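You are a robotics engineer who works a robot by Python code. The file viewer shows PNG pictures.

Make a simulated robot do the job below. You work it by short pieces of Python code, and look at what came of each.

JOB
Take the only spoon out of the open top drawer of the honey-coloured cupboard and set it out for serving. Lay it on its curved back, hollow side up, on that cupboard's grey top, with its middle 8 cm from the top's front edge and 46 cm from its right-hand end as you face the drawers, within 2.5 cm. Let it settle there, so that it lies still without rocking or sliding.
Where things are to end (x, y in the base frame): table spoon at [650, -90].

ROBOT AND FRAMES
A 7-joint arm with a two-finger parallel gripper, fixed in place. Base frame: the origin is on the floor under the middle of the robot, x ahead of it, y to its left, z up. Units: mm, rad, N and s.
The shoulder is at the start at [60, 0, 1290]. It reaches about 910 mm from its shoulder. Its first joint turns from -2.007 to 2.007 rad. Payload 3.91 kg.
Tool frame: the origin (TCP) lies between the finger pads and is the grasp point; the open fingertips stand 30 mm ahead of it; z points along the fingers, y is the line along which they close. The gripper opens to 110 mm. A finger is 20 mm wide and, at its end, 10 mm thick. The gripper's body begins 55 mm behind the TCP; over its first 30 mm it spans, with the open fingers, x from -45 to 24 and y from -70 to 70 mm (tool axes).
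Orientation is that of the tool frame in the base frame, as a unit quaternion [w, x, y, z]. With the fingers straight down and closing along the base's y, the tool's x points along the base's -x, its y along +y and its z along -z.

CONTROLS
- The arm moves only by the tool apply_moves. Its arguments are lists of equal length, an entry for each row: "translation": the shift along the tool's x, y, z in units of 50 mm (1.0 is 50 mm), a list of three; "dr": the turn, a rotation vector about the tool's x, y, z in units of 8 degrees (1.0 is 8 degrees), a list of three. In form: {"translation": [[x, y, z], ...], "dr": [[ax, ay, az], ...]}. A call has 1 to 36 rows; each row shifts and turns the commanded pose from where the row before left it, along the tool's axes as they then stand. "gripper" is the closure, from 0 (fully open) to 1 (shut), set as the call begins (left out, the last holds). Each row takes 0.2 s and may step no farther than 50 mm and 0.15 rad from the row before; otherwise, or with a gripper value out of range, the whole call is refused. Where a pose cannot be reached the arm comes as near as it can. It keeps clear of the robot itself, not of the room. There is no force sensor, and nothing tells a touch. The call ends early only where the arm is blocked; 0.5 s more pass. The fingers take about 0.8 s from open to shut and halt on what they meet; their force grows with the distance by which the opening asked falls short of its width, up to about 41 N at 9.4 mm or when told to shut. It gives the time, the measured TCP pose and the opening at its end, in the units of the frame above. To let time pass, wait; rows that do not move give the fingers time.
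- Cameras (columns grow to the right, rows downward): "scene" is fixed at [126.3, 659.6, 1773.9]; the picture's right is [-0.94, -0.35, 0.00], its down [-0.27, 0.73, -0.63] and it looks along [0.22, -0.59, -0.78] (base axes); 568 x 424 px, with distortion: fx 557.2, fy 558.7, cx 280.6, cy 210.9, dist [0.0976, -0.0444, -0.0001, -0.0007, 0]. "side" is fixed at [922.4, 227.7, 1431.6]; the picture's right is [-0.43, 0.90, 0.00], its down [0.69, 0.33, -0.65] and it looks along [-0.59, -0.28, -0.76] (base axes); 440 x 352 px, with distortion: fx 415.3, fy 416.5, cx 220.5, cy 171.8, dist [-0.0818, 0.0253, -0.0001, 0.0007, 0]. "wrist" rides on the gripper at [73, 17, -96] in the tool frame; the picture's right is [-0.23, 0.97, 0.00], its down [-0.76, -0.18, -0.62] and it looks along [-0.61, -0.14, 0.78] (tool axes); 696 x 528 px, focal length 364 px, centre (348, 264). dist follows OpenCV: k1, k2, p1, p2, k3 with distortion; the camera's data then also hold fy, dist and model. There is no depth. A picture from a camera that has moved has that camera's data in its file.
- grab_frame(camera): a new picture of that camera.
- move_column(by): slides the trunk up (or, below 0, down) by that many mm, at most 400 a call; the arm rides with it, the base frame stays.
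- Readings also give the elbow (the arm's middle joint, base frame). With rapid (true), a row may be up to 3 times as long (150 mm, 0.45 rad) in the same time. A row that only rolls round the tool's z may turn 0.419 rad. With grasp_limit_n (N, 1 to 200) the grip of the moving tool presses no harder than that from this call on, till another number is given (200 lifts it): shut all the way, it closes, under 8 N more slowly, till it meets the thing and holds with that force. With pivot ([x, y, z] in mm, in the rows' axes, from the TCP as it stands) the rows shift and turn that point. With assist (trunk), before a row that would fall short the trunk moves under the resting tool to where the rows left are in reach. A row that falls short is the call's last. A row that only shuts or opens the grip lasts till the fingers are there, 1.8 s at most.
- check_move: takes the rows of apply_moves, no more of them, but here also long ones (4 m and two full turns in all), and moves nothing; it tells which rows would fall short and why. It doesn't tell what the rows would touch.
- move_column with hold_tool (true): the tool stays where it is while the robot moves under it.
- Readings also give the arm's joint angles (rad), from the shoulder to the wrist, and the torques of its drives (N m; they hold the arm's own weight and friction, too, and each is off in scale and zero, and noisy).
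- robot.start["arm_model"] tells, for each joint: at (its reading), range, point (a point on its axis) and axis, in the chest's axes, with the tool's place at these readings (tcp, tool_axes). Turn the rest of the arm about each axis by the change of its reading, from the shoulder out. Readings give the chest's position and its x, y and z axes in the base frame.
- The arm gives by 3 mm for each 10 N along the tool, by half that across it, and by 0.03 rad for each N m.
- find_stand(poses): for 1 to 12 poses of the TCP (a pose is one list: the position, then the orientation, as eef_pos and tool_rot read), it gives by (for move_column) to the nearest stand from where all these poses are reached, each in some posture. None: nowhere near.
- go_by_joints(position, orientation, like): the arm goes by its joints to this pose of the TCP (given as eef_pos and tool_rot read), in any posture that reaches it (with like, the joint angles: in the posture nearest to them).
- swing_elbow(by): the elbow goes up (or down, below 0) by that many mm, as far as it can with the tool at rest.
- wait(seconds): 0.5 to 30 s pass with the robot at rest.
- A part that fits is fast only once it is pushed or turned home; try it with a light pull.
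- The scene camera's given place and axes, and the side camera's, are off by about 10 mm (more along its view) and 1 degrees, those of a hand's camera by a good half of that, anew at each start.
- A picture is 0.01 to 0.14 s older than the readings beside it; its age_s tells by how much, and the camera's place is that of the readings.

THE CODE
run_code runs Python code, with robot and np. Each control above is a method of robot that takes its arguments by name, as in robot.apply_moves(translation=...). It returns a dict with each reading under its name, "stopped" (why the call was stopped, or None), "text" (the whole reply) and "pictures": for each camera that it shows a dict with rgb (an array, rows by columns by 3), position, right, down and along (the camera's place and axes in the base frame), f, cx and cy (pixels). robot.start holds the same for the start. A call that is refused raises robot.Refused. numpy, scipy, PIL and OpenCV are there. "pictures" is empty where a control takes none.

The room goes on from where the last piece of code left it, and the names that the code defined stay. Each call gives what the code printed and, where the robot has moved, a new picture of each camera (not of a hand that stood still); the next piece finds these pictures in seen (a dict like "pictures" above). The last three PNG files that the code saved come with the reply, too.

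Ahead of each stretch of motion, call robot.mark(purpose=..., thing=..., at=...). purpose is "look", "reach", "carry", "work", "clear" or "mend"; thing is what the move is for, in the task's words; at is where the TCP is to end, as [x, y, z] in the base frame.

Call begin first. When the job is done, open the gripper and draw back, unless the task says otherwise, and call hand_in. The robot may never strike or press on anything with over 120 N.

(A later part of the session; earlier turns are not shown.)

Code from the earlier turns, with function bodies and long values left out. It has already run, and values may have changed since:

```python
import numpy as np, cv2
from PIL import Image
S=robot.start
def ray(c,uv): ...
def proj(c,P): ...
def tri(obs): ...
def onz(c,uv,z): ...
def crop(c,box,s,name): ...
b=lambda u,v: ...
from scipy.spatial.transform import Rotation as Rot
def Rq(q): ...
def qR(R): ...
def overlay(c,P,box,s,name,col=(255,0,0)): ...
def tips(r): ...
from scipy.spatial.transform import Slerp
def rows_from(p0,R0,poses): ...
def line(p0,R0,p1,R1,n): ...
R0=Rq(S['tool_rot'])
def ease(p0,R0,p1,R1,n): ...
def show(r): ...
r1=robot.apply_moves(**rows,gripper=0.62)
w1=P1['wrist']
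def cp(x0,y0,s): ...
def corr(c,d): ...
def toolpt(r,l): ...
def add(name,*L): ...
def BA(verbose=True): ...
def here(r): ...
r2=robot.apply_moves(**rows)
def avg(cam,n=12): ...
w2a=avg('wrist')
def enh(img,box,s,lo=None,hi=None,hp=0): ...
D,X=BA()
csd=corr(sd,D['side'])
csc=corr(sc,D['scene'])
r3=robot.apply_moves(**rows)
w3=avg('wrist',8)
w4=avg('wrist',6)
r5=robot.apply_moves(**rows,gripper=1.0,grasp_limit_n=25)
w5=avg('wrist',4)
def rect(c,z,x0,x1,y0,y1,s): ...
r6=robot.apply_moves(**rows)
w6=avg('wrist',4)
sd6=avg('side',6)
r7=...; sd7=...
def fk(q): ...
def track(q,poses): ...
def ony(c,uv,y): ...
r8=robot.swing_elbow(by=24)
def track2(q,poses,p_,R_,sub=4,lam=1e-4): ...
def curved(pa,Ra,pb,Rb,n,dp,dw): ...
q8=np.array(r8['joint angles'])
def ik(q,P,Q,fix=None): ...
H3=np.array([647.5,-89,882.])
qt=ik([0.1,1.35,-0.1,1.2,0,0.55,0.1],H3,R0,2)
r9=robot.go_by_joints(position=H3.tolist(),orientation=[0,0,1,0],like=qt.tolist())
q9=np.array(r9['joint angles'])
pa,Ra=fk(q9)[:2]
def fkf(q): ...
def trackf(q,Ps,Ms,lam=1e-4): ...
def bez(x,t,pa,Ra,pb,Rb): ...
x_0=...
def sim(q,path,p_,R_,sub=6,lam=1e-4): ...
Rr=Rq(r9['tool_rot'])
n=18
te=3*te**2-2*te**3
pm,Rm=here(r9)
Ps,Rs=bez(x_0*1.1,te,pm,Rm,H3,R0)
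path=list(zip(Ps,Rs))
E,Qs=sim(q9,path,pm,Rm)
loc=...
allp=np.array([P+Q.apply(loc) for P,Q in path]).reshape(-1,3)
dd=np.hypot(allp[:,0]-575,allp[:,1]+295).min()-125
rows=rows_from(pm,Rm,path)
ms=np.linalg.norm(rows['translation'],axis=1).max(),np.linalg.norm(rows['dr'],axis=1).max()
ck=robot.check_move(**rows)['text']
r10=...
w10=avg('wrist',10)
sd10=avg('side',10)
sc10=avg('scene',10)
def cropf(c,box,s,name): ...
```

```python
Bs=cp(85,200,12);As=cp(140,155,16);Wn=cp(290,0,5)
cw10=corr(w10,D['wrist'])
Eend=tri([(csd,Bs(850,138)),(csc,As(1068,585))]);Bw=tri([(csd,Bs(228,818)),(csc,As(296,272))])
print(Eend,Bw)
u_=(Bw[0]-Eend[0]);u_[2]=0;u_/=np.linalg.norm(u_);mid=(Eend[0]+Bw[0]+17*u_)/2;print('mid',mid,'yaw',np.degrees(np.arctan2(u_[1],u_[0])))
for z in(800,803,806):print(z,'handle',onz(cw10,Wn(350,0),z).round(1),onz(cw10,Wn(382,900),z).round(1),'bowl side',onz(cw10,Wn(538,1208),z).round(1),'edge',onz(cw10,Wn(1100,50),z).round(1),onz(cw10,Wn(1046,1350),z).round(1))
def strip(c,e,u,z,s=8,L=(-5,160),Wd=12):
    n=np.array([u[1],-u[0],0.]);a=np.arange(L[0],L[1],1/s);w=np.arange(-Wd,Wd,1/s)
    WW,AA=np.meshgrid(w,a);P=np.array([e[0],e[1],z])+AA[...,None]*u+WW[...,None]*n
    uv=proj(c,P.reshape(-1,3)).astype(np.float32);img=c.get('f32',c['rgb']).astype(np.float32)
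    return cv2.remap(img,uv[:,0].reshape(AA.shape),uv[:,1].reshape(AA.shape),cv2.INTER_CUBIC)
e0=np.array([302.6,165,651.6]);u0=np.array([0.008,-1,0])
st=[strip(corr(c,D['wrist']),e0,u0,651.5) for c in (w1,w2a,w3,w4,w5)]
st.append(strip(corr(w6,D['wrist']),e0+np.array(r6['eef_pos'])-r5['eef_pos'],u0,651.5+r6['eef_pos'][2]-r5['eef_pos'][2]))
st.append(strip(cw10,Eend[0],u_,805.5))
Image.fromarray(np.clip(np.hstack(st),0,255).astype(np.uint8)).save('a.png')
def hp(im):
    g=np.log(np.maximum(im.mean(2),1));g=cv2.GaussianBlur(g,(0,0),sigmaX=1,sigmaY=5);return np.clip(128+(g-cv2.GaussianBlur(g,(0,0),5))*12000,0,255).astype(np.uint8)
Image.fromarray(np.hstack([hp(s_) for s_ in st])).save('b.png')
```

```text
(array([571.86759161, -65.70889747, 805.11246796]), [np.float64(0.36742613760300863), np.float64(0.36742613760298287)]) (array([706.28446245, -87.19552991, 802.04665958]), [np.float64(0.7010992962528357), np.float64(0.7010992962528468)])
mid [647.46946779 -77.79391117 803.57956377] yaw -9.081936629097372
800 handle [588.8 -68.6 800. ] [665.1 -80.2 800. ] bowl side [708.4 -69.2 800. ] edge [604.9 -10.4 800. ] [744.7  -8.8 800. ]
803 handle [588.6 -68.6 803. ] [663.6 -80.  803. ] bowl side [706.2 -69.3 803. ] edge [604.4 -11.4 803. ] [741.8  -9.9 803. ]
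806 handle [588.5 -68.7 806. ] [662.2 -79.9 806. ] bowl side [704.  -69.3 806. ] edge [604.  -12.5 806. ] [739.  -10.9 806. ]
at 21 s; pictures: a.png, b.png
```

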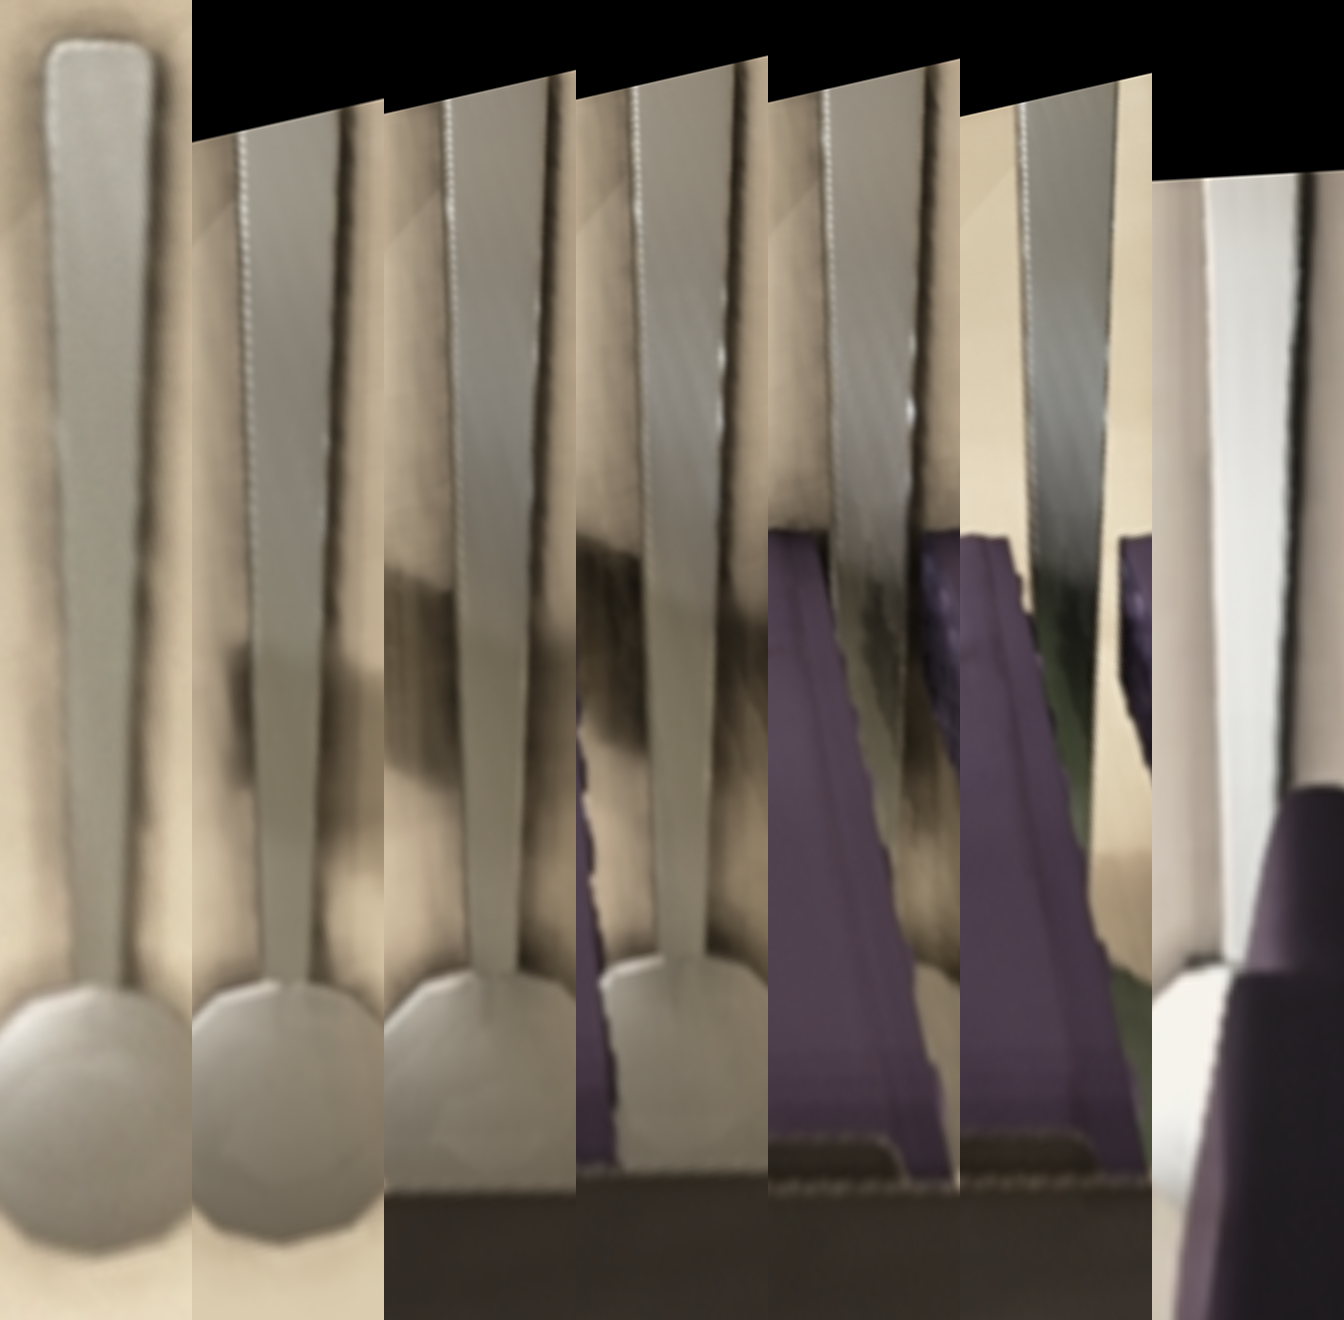

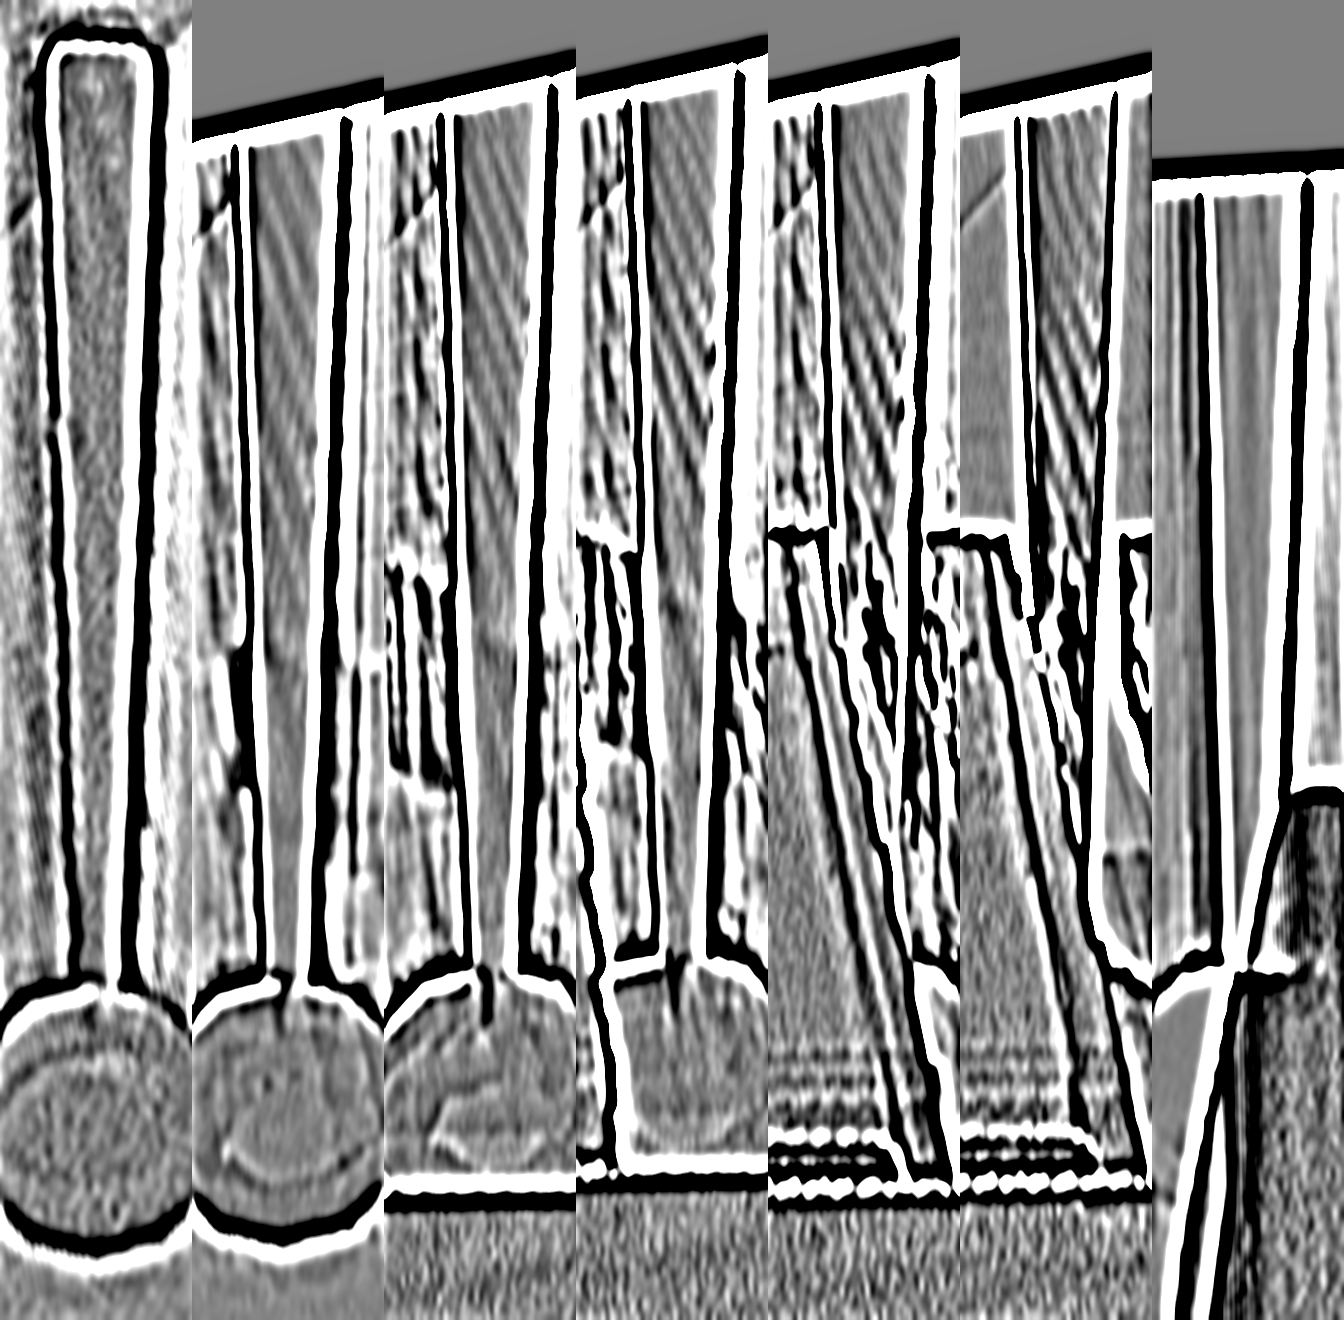

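```python
for i in range(10,18):
    P,Q=path[i];ax=-Q.apply([1,0,0]);print(i+1,(P+Q.apply([-3.8,0,28])).round(1),'yaw',np.degrees(np.arctan2(ax[1],ax[0])).round(1),'tilt',np.degrees(np.arccos(-Q.apply([0,0,1])[2])).round(1))
p7,R7=here(r7);Bc=p7+R7.apply([-64,0,27.7]);vv=(Bc-csd['position']);vv/=np.linalg.norm(vv);print('view off plane deg',np.degrees(np.arcsin(vv@R7.apply([0,0,1]))))
def prof(c,s=14):
    xs=np.arange(-88,80,1/s*1.4);zs=np.arange(17,39,1/s/1.5);XX,ZZ=np.meshgrid(xs,zs)
    P=p7+R7.apply(np.stack([XX.ravel(),0*XX.ravel(),ZZ.ravel()],1));uv=proj(csd,P).astype(np.float32)
    return xs,zs,cv2.remap(c['f32'],uv[:,0].reshape(XX.shape),uv[:,1].reshape(XX.shape),cv2.INTER_CUBIC)
xs,zs,fg=prof(sd7);_,_,bg=prof(sd6)
df=fg-bg*np.median(fg[:40,:300]/bg[:40,:300])
Image.fromarray(np.clip(np.vstack([fg,128+df*1.5]),0,255).astype(np.uint8)).save('a.png')
import matplotlib;matplotlib.use('Agg');import matplotlib.pyplot as plt
fig,axx=plt.subplots(2,3,figsize=(15,8))
for a_,(x0,x1) in zip(axx.ravel(),[(-78,-72),(-70,-58),(-56,-50),(-44,-32),(-28,-16),(20,34)]):
    m=(xs>x0)&(xs<x1)
    for k,cl in enumerate('rgb'): a_.plot(zs,fg[:,m,k].mean(1),cl)
    a_.set_title(str((x0,x1)));a_.grid();a_.set_xticks(range(18,39,2))
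plt.tight_layout();plt.savefig('b.png')
```

```text
11 [631.2 -35.8 925. ] yaw -23.8 tilt 31.4
12 [637.9 -46.  908.5] yaw -20.0 tilt 26.5
13 [643.3 -56.3 893.4] yaw -16.3 tilt 21.0
14 [647.2 -66.3 880.1] yaw -12.3 tilt 15.3
15 [649.6 -75.2 869.1] yaw -8.0 tilt 9.7
16 [650.8 -82.4 860.9] yaw -4.0 tilt 4.7
17 [651.2 -87.3 855.8] yaw -1.1 tilt 1.3
18 [651.3 -89.  854. ] yaw 0.0 tilt 0.0
view off plane deg 1.309436265828069
Traceback (most recent call last):
  File "code30", line 12, in <module>
    import matplotlib;matplotlib.use('Agg');import matplotlib.pyplot as plt
    ^^^^^^^^^^^^^^^^^
ModuleNotFoundError: No module named 'matplotlib'
at 21 s; pictures: a.png
```

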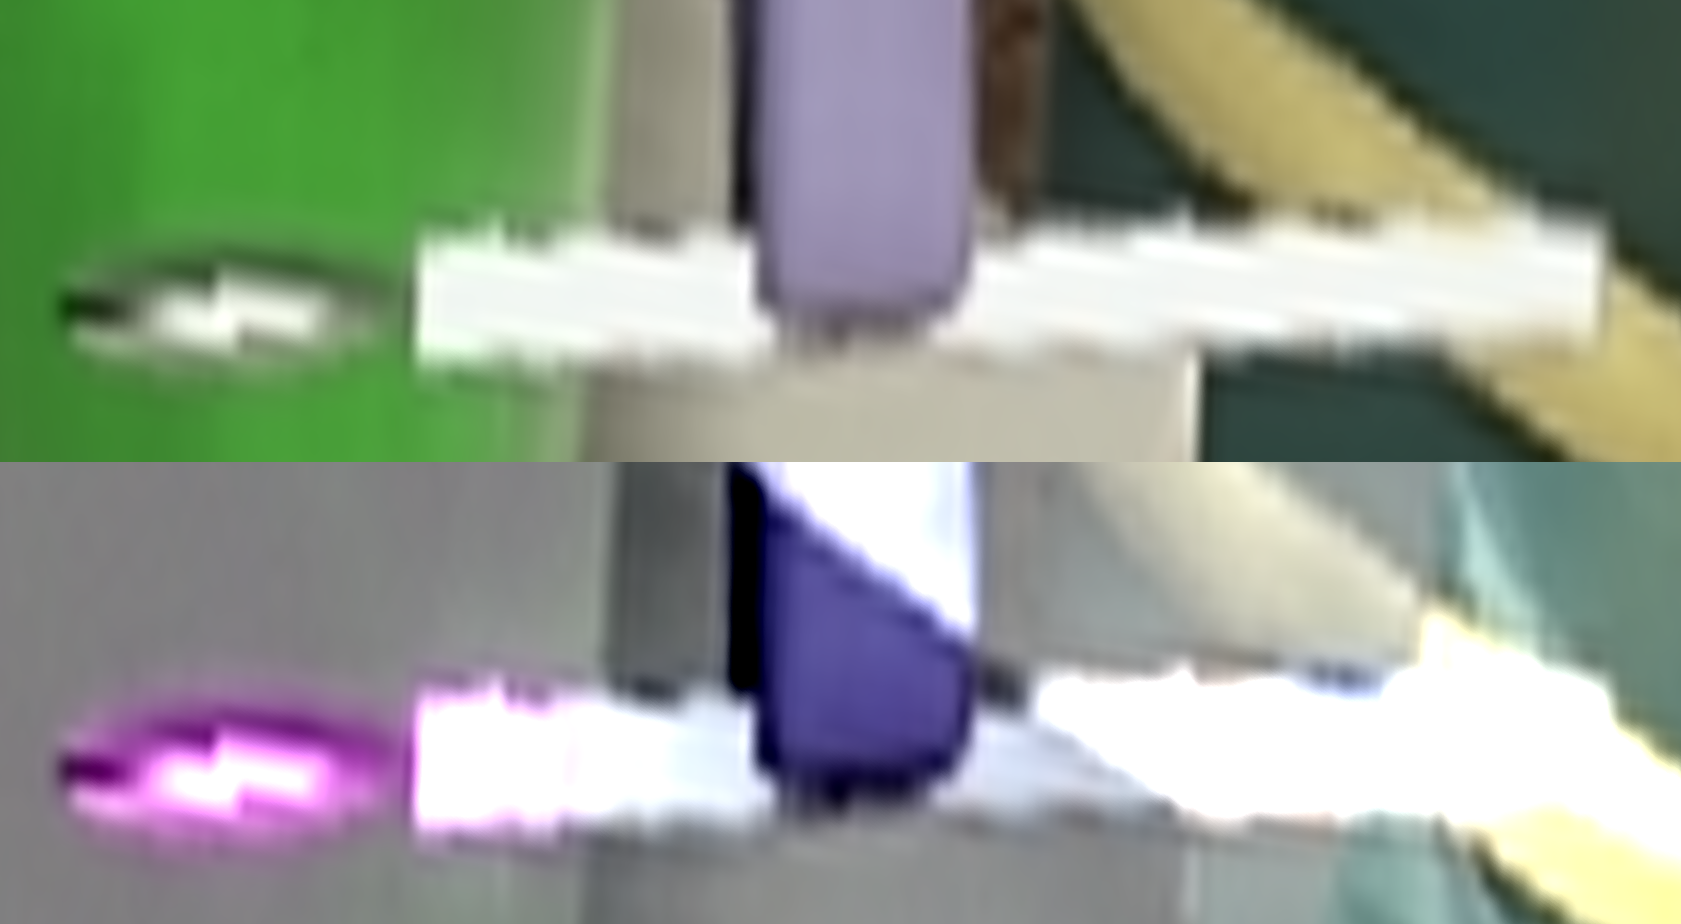

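```python
pm,Rm=here(r10)
yaw=-8.8;Ry=Rot.from_euler('z',yaw,degrees=True)*R0
G3=np.array([650.5,-78.2,830.5])
t=np.arange(1,7)/6;s=3*t**2-2*t**3;s2=np.clip(t*1.5,0,1);s2=3*s2**2-2*s2**3
sl=Slerp([0,1],Rot.concatenate([Rm,Ry]))
path=[(np.r_[pm[:2]+(G3[:2]-pm[:2])*a2,pm[2]+(G3[2]-pm[2])*a],sl(a2)) for a,a2 in zip(s,s2)]
E,_=sim(r10['joint angles'],path,pm,Rm);print(E[:,1].round())
rows=rows_from(pm,Rm,path);ck=robot.check_move(**rows)['text'];print(ck)
if ck.startswith('every') and E[:,1].min()>-85:
    robot.mark(purpose='mend',thing='table spoon',at=G3.tolist())
    r11=robot.apply_moves(**rows,gripper=0.64);show(r11);cmd=(G3,Ry)
    w11=avg('wrist',6);cropf(w11,(260,150,460,340),6,'a.png')
```

```text
[-62. -59. -55. -51. -49. -49. -49.]
every row is in reach
time: 22.6
eef_pos: [649.9, -76.8, 830.1]
tool_rot: [0.0, 0.077, 0.997, -0.002]
gripper_width: 39.9
joint angles: [0.12, 1.524, -0.019, 1.021, 0.028, 0.597, 0.01]
joint torques: [1.49, -25.8, -0.3, -4.03, -0.21, -0.14, -0.12]
elbow: [448.7, -49.6, 1272.3]
joints allow a turn about the tool's z of: [3.491, -3.491]
trunk travel left (down, up): [-877.0, 113.0]
chest position: [-0.6, -0.0, 1292.0]
chest axes: [[1.0, 0.0, -0.0002], [0.0, 1.0, -0.0001], [0.0002, 0.0001, 1.0]]
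wrist noise 1.9849533
at 23 s; pictures: scene, wrist, side, a.png
```

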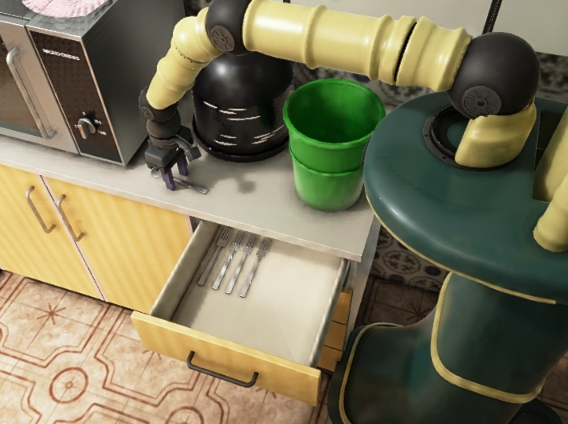

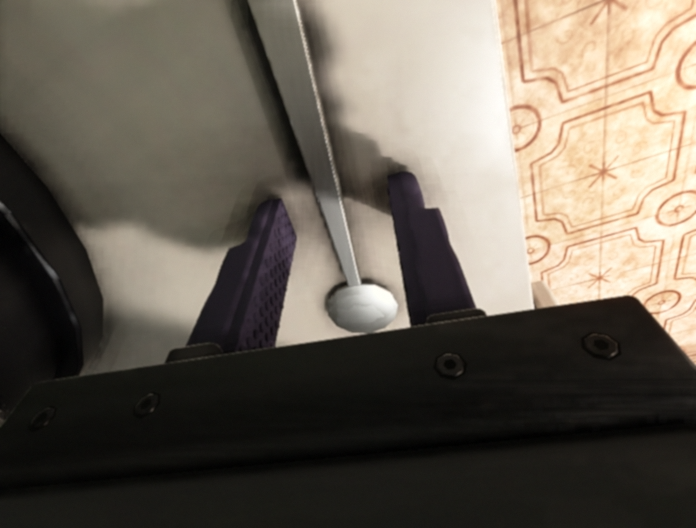

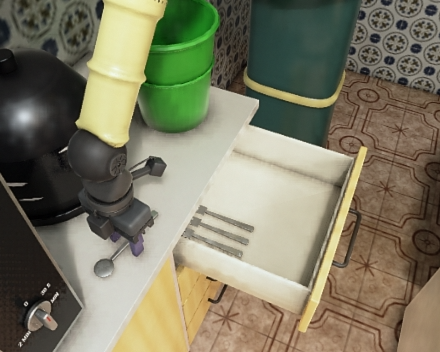

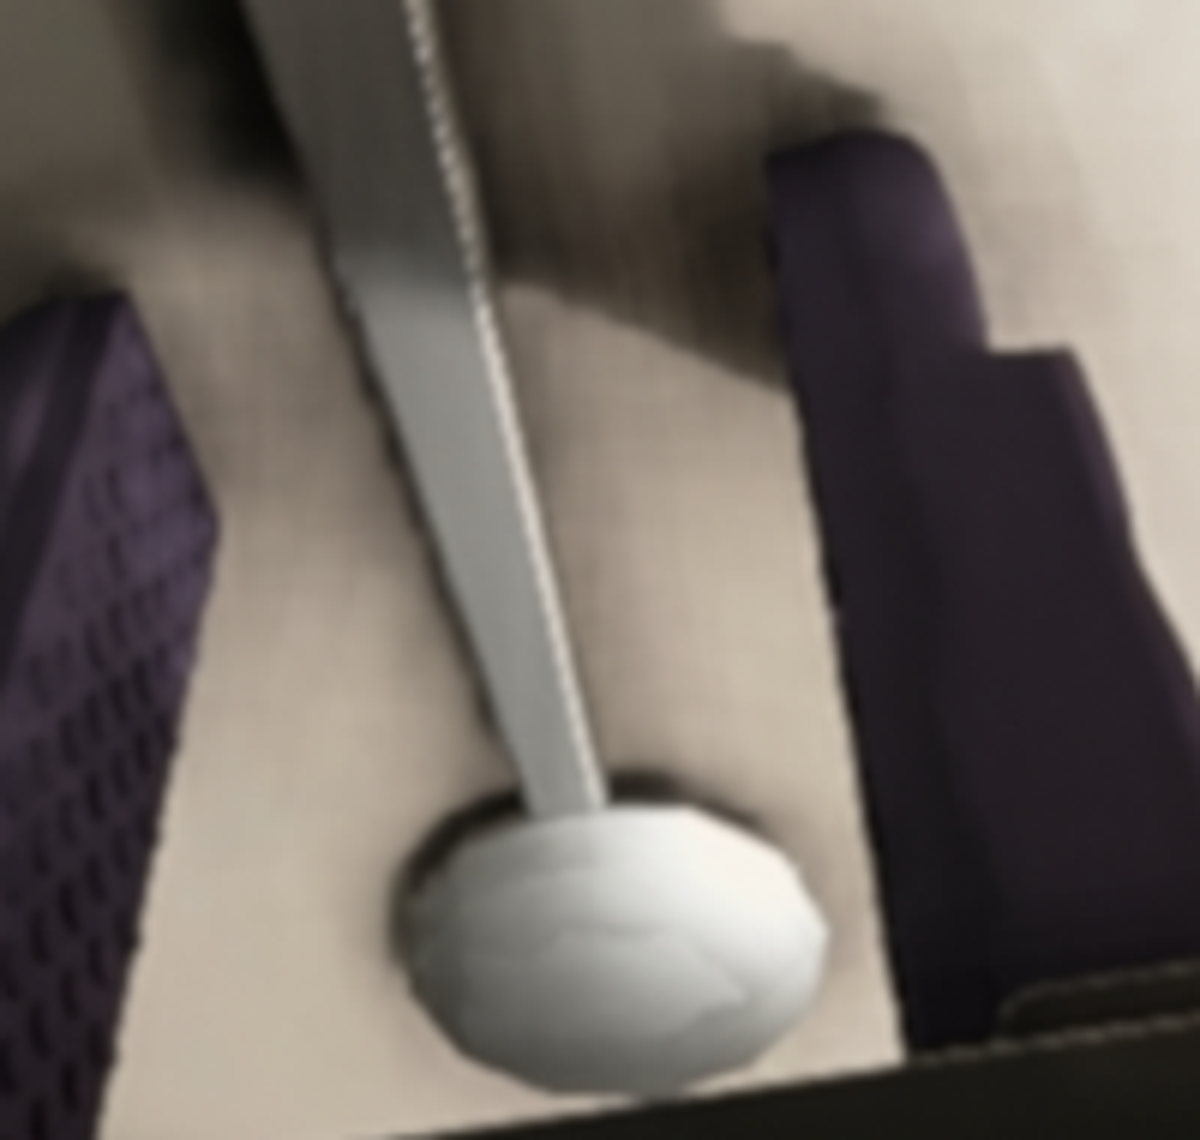

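```python
cw11=corr(w11,D['wrist']);cw3=corr(w3,D['wrist'])
Wq=cp(260,150,6)
def toolrect(c,r,zt,s=12):
    p,R=here(r);xs=np.arange(-35,-90,-1/s);ys=np.arange(-24,24,1/s);YY,XX=np.meshgrid(ys,xs)
    uv=proj(c,p+R.apply(np.stack([XX.ravel(),YY.ravel(),np.full(XX.size,zt)],1))).astype(np.float32)
    return cv2.remap(c['f32'],uv[:,0].reshape(XX.shape),uv[:,1].reshape(XX.shape),cv2.INTER_CUBIC)
ims=[toolrect(cw3,r3,27.5),toolrect(cw11,r11,27.5)]
Image.fromarray(np.clip(np.hstack(ims),0,255).astype(np.uint8)).resize((1728,990),Image.BICUBIC).save('a.png')
for z in (798,800,802,804): 
    print(z,'w10',onz(cw10,Wn(538,1208),z).round(1),'w11',onz(cw11,Wq(828,932),z).round(1),'left',onz(cw11,Wq(408,965),z).round(1))
print(tri([(cw10,Wn(538,1208)),(cw11,Wq(828,932))]))
print(tri([(cw10,Wn(522,1148)),(cw11,Wq(783,858))]))
print(tri([(cw10,Wn(458,1102)),(cw11,Wq(690,808))]))
p,R=here(r11)
cor=[p+R.apply([x,y,30]) for x,y in [(-10,20),(10,20),(10,30),(10,-20),(-10,-20)]]
print(((proj(cw11,cor)-[260,150])*6+2.5).round())
print('shadow far corner line',[onz(cw11,Wq(*uv),798).round(1) for uv in [(785,388),(650,335),(540,290)]],cor[0].round(1))
```

```text
798 w10 [709.9 -69.2 798. ] w11 [712.7 -72.1 798. ] left [ 703.2 -105.7  798. ]
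800 w10 [708.4 -69.2 800. ] w11 [710.6 -71.8 800. ] left [ 701.3 -104.8  800. ]
802 w10 [706.9 -69.3 802. ] w11 [708.6 -71.4 802. ] left [ 699.4 -103.9  802. ]
804 w10 [705.5 -69.3 804. ] w11 [706.6 -71.  804. ] left [ 697.5 -103.   804. ]
(array([700.7216463 , -69.66851327, 810.06037675]), [np.float64(0.3515273899864288), np.float64(0.3515273899865094)])
(array([691.9709519 , -70.39595354, 810.40864961]), [np.float64(0.43918302552266075), np.float64(0.439183025522666)])
(array([686.77677428, -76.00709045, 807.66964659]), [np.float64(0.08667562429013599), np.float64(0.08667562429025899)])
[[810. 411.]
 [764. 138.]
 [927. 103.]
 [141. 272.]
 [236. 525.]]
shadow far corner line [array([661.7, -59.9, 798. ]), array([654.5, -67. , 798. ]), array([648.7, -72.5, 798. ])] [662.8 -58.7 800. ]
at 23 s; pictures: a.png
```

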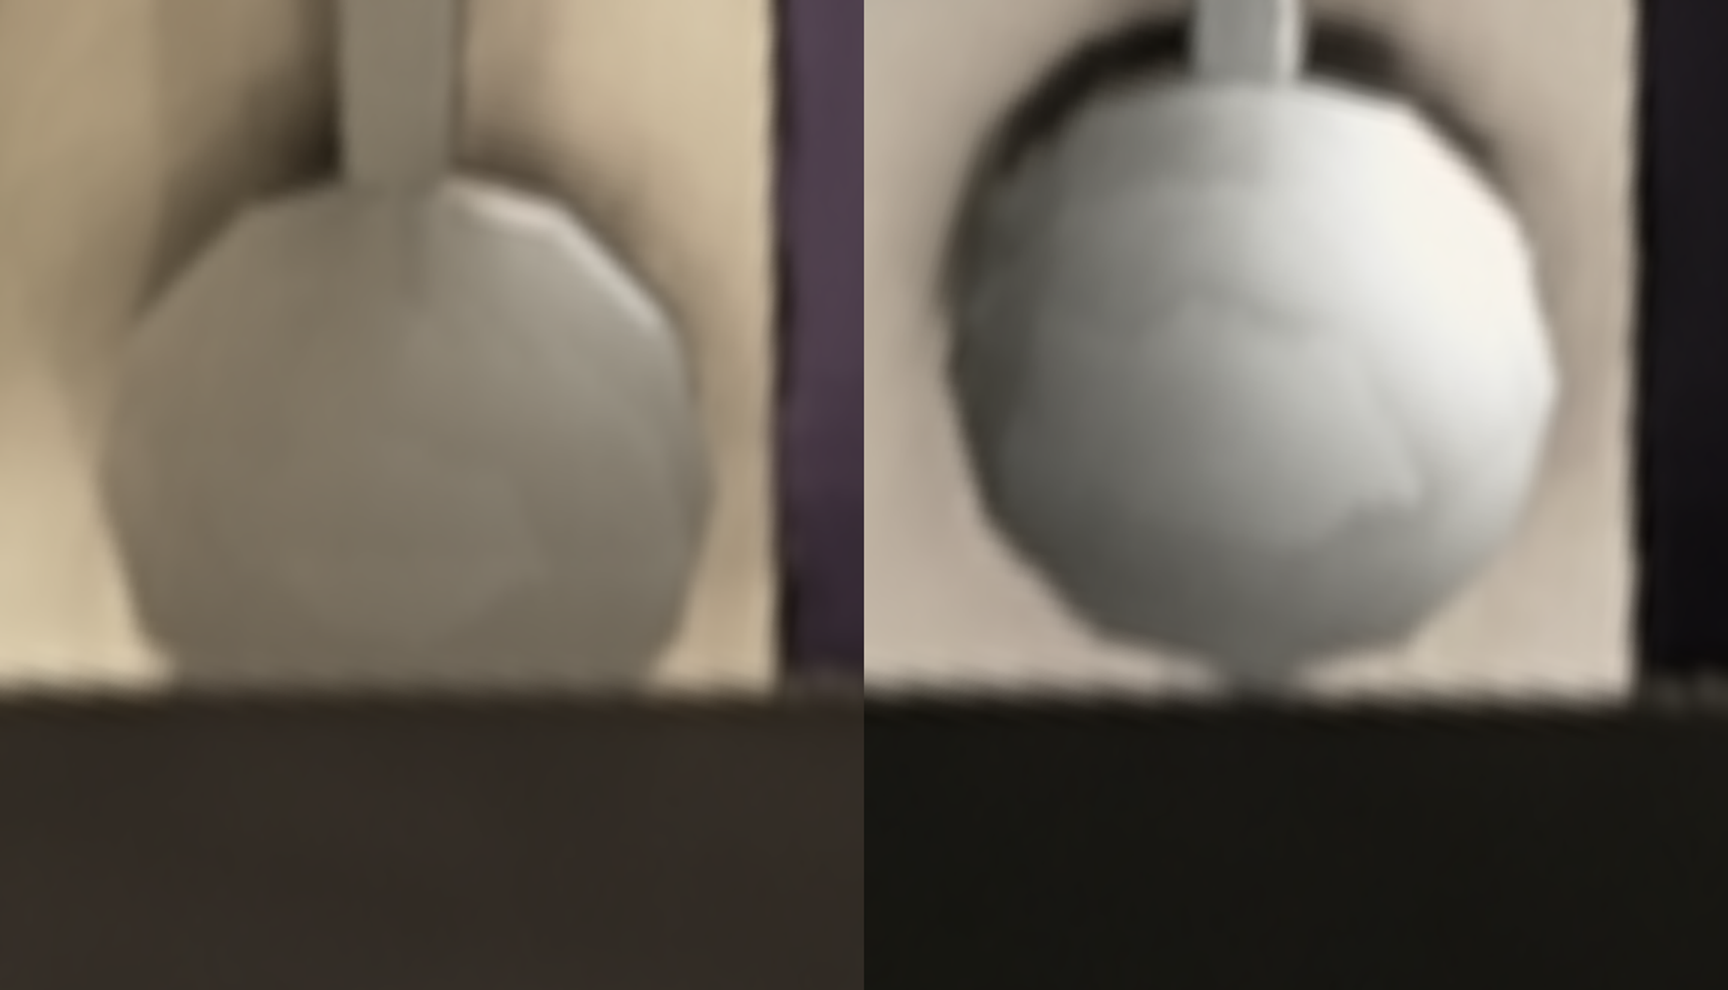

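```python
robot.mark(purpose='mend',thing='table spoon',at=G3.tolist())
r12=robot.apply_moves(translation=[[0,0,0]],dr=[[0,0,0]],gripper=1.0,grasp_limit_n=20);show(r12)
w12=avg('wrist',3);cropf(w12,(260,150,460,340),6,'a.png')
```

```text
time: 24.5
eef_pos: [649.9, -77.8, 829.6]
tool_rot: [0.001, 0.078, 0.997, 0.0]
gripper_width: 13.1
joint angles: [0.124, 1.522, -0.016, 1.03, 0.03, 0.586, 0.007]
joint torques: [0.33, -24.49, -0.63, -4.19, -0.15, -0.06, -0.05]
elbow: [447.7, -47.1, 1272.6]
joints allow a turn about the tool's z of: [3.491, -3.491]
trunk travel left (down, up): [-877.0, 113.0]
chest position: [-0.8, -0.1, 1292.0]
chest axes: [[1.0, 0.0, -0.0001], [0.0, 1.0, 0.0], [0.0001, 0.0, 1.0]]
wrist noise 2.353636
at 25 s; pictures: scene, wrist, side, a.png
```

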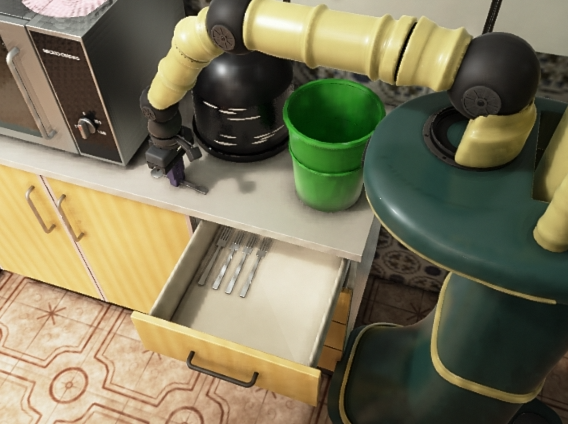

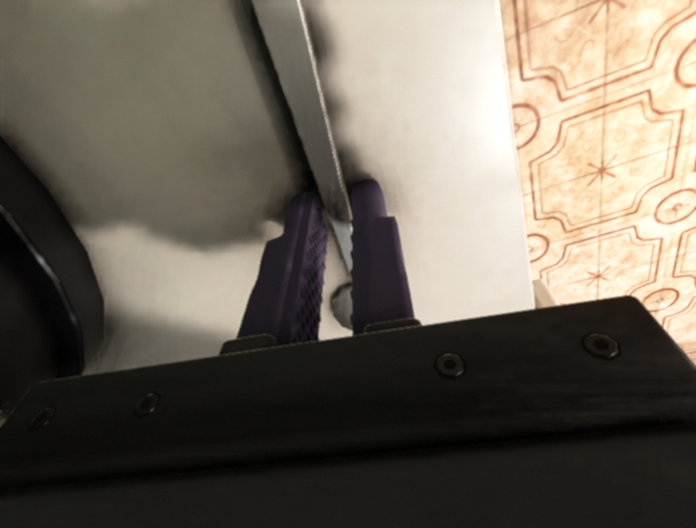

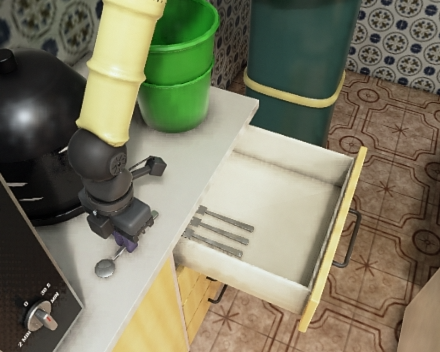

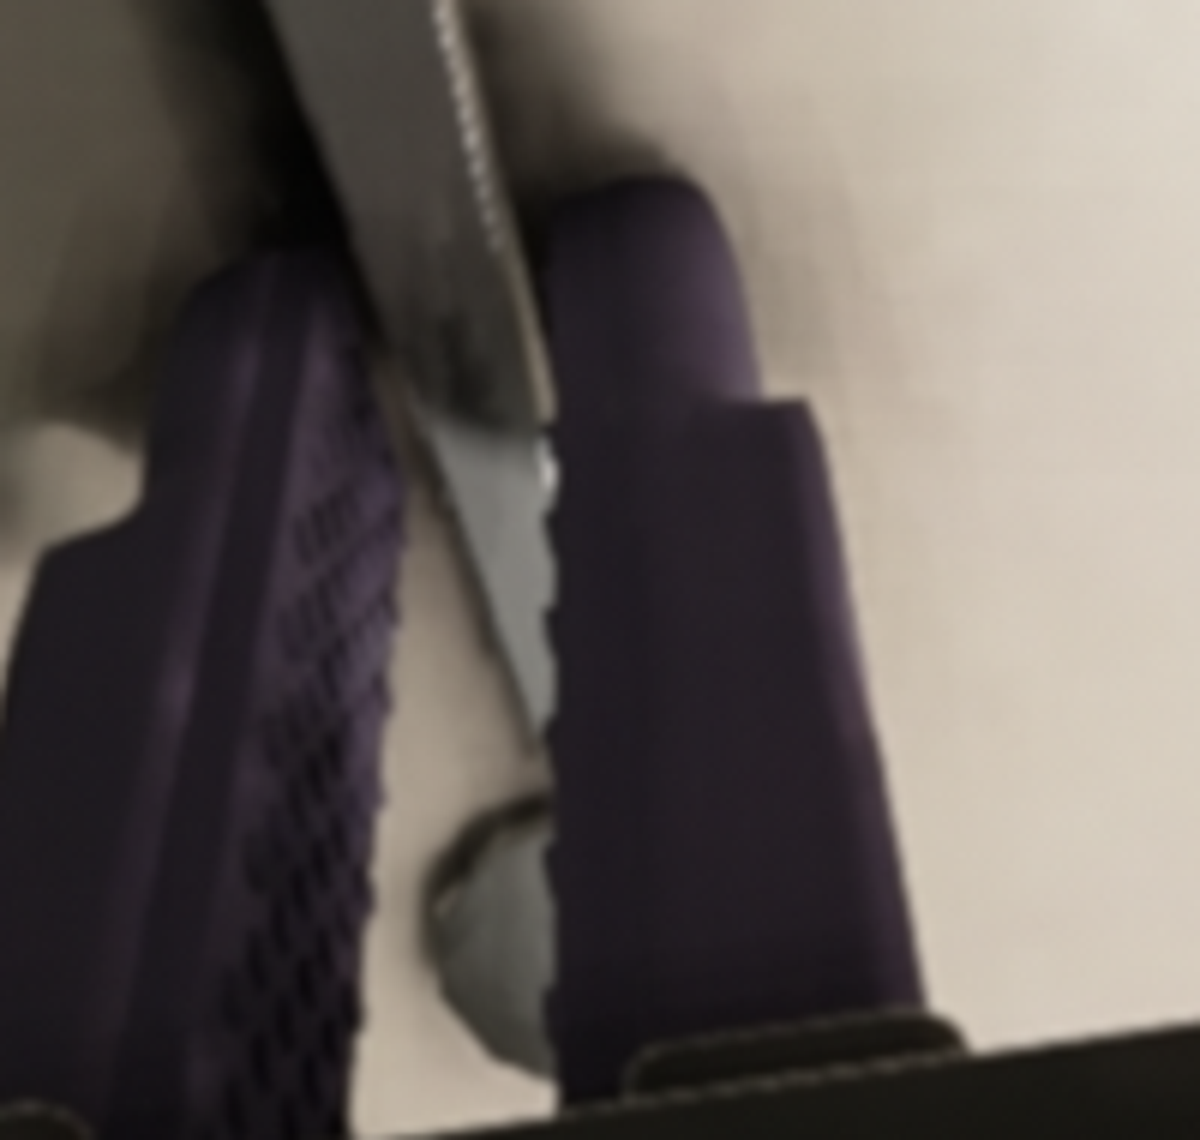

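```python
F=np.array([653.0,-91.0,830.3])
sl=Slerp([0,1],Rot.concatenate([Ry,R0]))
aa=[0,.15,.5,.85,1,1,1];zz=[4,9,11,9,4,1,0]
path=[(G3+(F-G3)*a+[0,0,z],sl(a)) for a,z in zip(aa,zz)]
E,_=sim(r12['joint angles'],path,*cmd);print(E[:,1].round())
robot.mark(purpose='carry',thing='table spoon',at=F.tolist())
r13=robot.apply_moves(**rows_from(*cmd,path));show(r13);cmd=(F,R0)
w13=avg('wrist',3);cropf(w13,(260,150,460,340),6,'a.png')
```

```text
[-49. -49. -51. -55. -60. -61. -61. -61.]
time: 26.2
eef_pos: [652.7, -91.7, 829.8]
tool_rot: [0.0, 0.004, 1.0, 0.0]
gripper_width: 13.1
joint angles: [0.161, 1.532, 0.014, 0.997, -0.024, 0.611, -0.131]
joint torques: [0.91, -25.25, -0.34, -4.04, -0.1, -0.03, -0.06]
elbow: [444.9, -62.3, 1271.5]
joints allow a turn about the tool's z of: [3.665, -3.316]
trunk travel left (down, up): [-877.0, 113.0]
chest position: [-0.6, -0.1, 1292.0]
chest axes: [[1.0, 0.0, -0.0002], [0.0, 1.0, 0.0], [0.0002, 0.0, 1.0]]
wrist noise 1.2736502
at 26 s; pictures: scene, wrist, side, a.png
```

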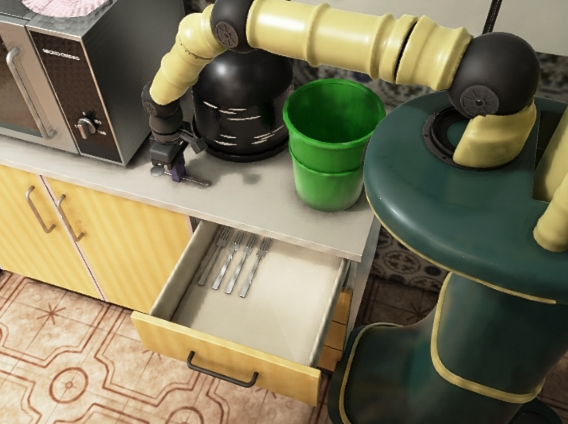

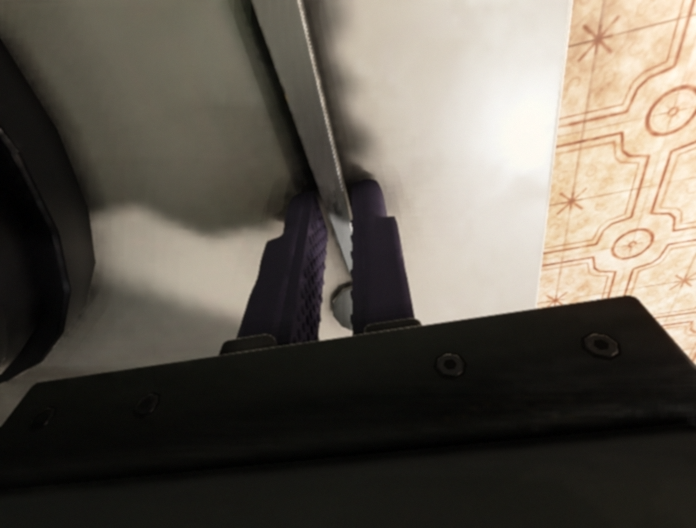

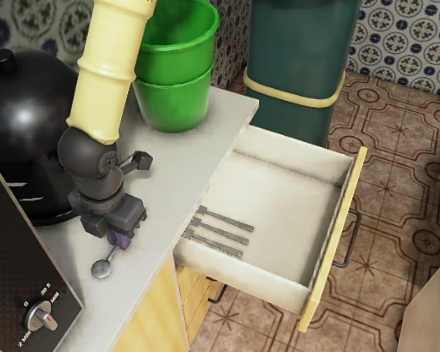

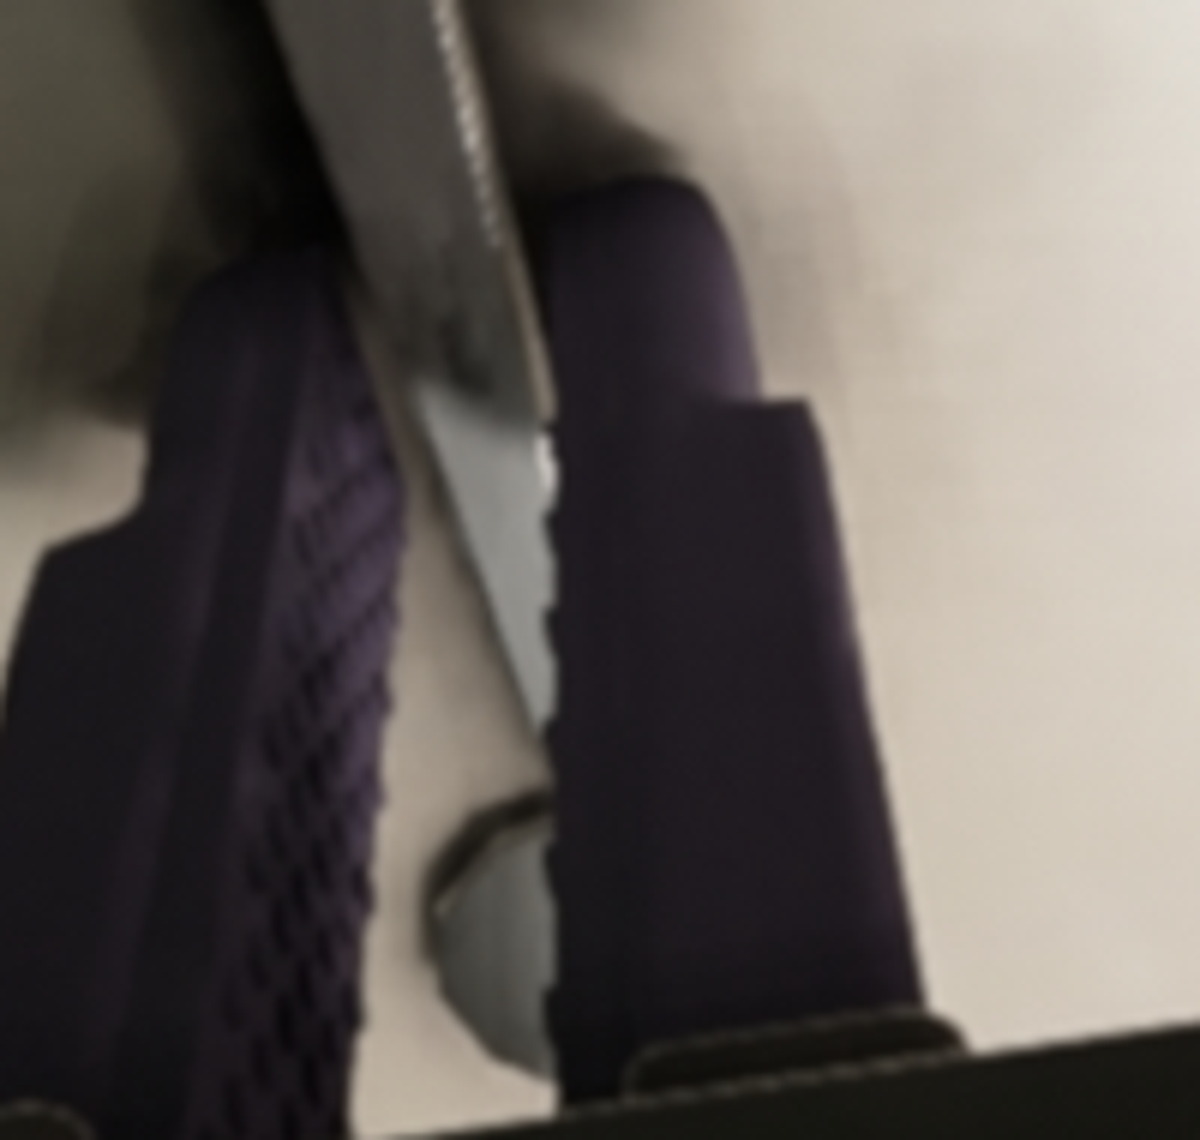

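```python
Z=np.array([640,-15,985.])
t=np.arange(1,9)/8;s=3*t**2-2*t**3
path=[(F,R0)]*3+[(np.r_[F[:2]+(Z[:2]-F[:2])*a**2,F[2]+(Z[2]-F[2])*a],R0) for a in s]
E,_=sim(r13['joint angles'],path,*cmd);print(E[:,1].round())
rows=rows_from(*cmd,path);ck=robot.check_move(**rows)['text'];print(ck)
if ck.startswith('every') and E[:,1].min()>-80:
    robot.mark(purpose='clear',thing='table spoon',at=Z.tolist())
    r14=robot.apply_moves(**rows,gripper=0.5);show(r14);cmd=(Z,R0)
    sdA=avg('side',4);robot.wait(seconds=1.5);sdB=avg('side',4);scB=avg('scene',4)
    print('change at spoon',np.abs(sdA['f32']-sdB['f32'])[200:290,85:165].max())
    cropf(sdB,(75,195,175,295),11,'a.png');cropf(scB,(140,150,220,200),16,'b.png')
```

```text
[-62. -61. -61. -61. -61. -60. -57. -49. -37. -25. -14. -10.]
every row is in reach
time: 29.2
eef_pos: [639.7, -15.4, 982.5]
tool_rot: [0.002, 0.001, 1.0, -0.001]
gripper_width: 54.4
joint angles: [0.026, 1.134, 0.002, 1.391, -0.003, 0.613, -0.021]
joint torques: [1.36, -23.66, -0.33, -4.62, -0.12, 0.04, -0.1]
elbow: [428.9, -11.1, 1420.9]
joints allow a turn about the tool's z of: [3.665, -3.665]
trunk travel left (down, up): [-877.0, 113.0]
chest position: [-0.6, -0.0, 1292.0]
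chest axes: [[1.0, 0.0, -0.0002], [0.0, 1.0, -0.0001], [0.0002, 0.0001, 1.0]]
side noise 0.6031119
side noise 0.60372496
scene noise 0.60220826
change at spoon 38.5
at 31 s; pictures: scene, wrist, side, a.png, b.png
```

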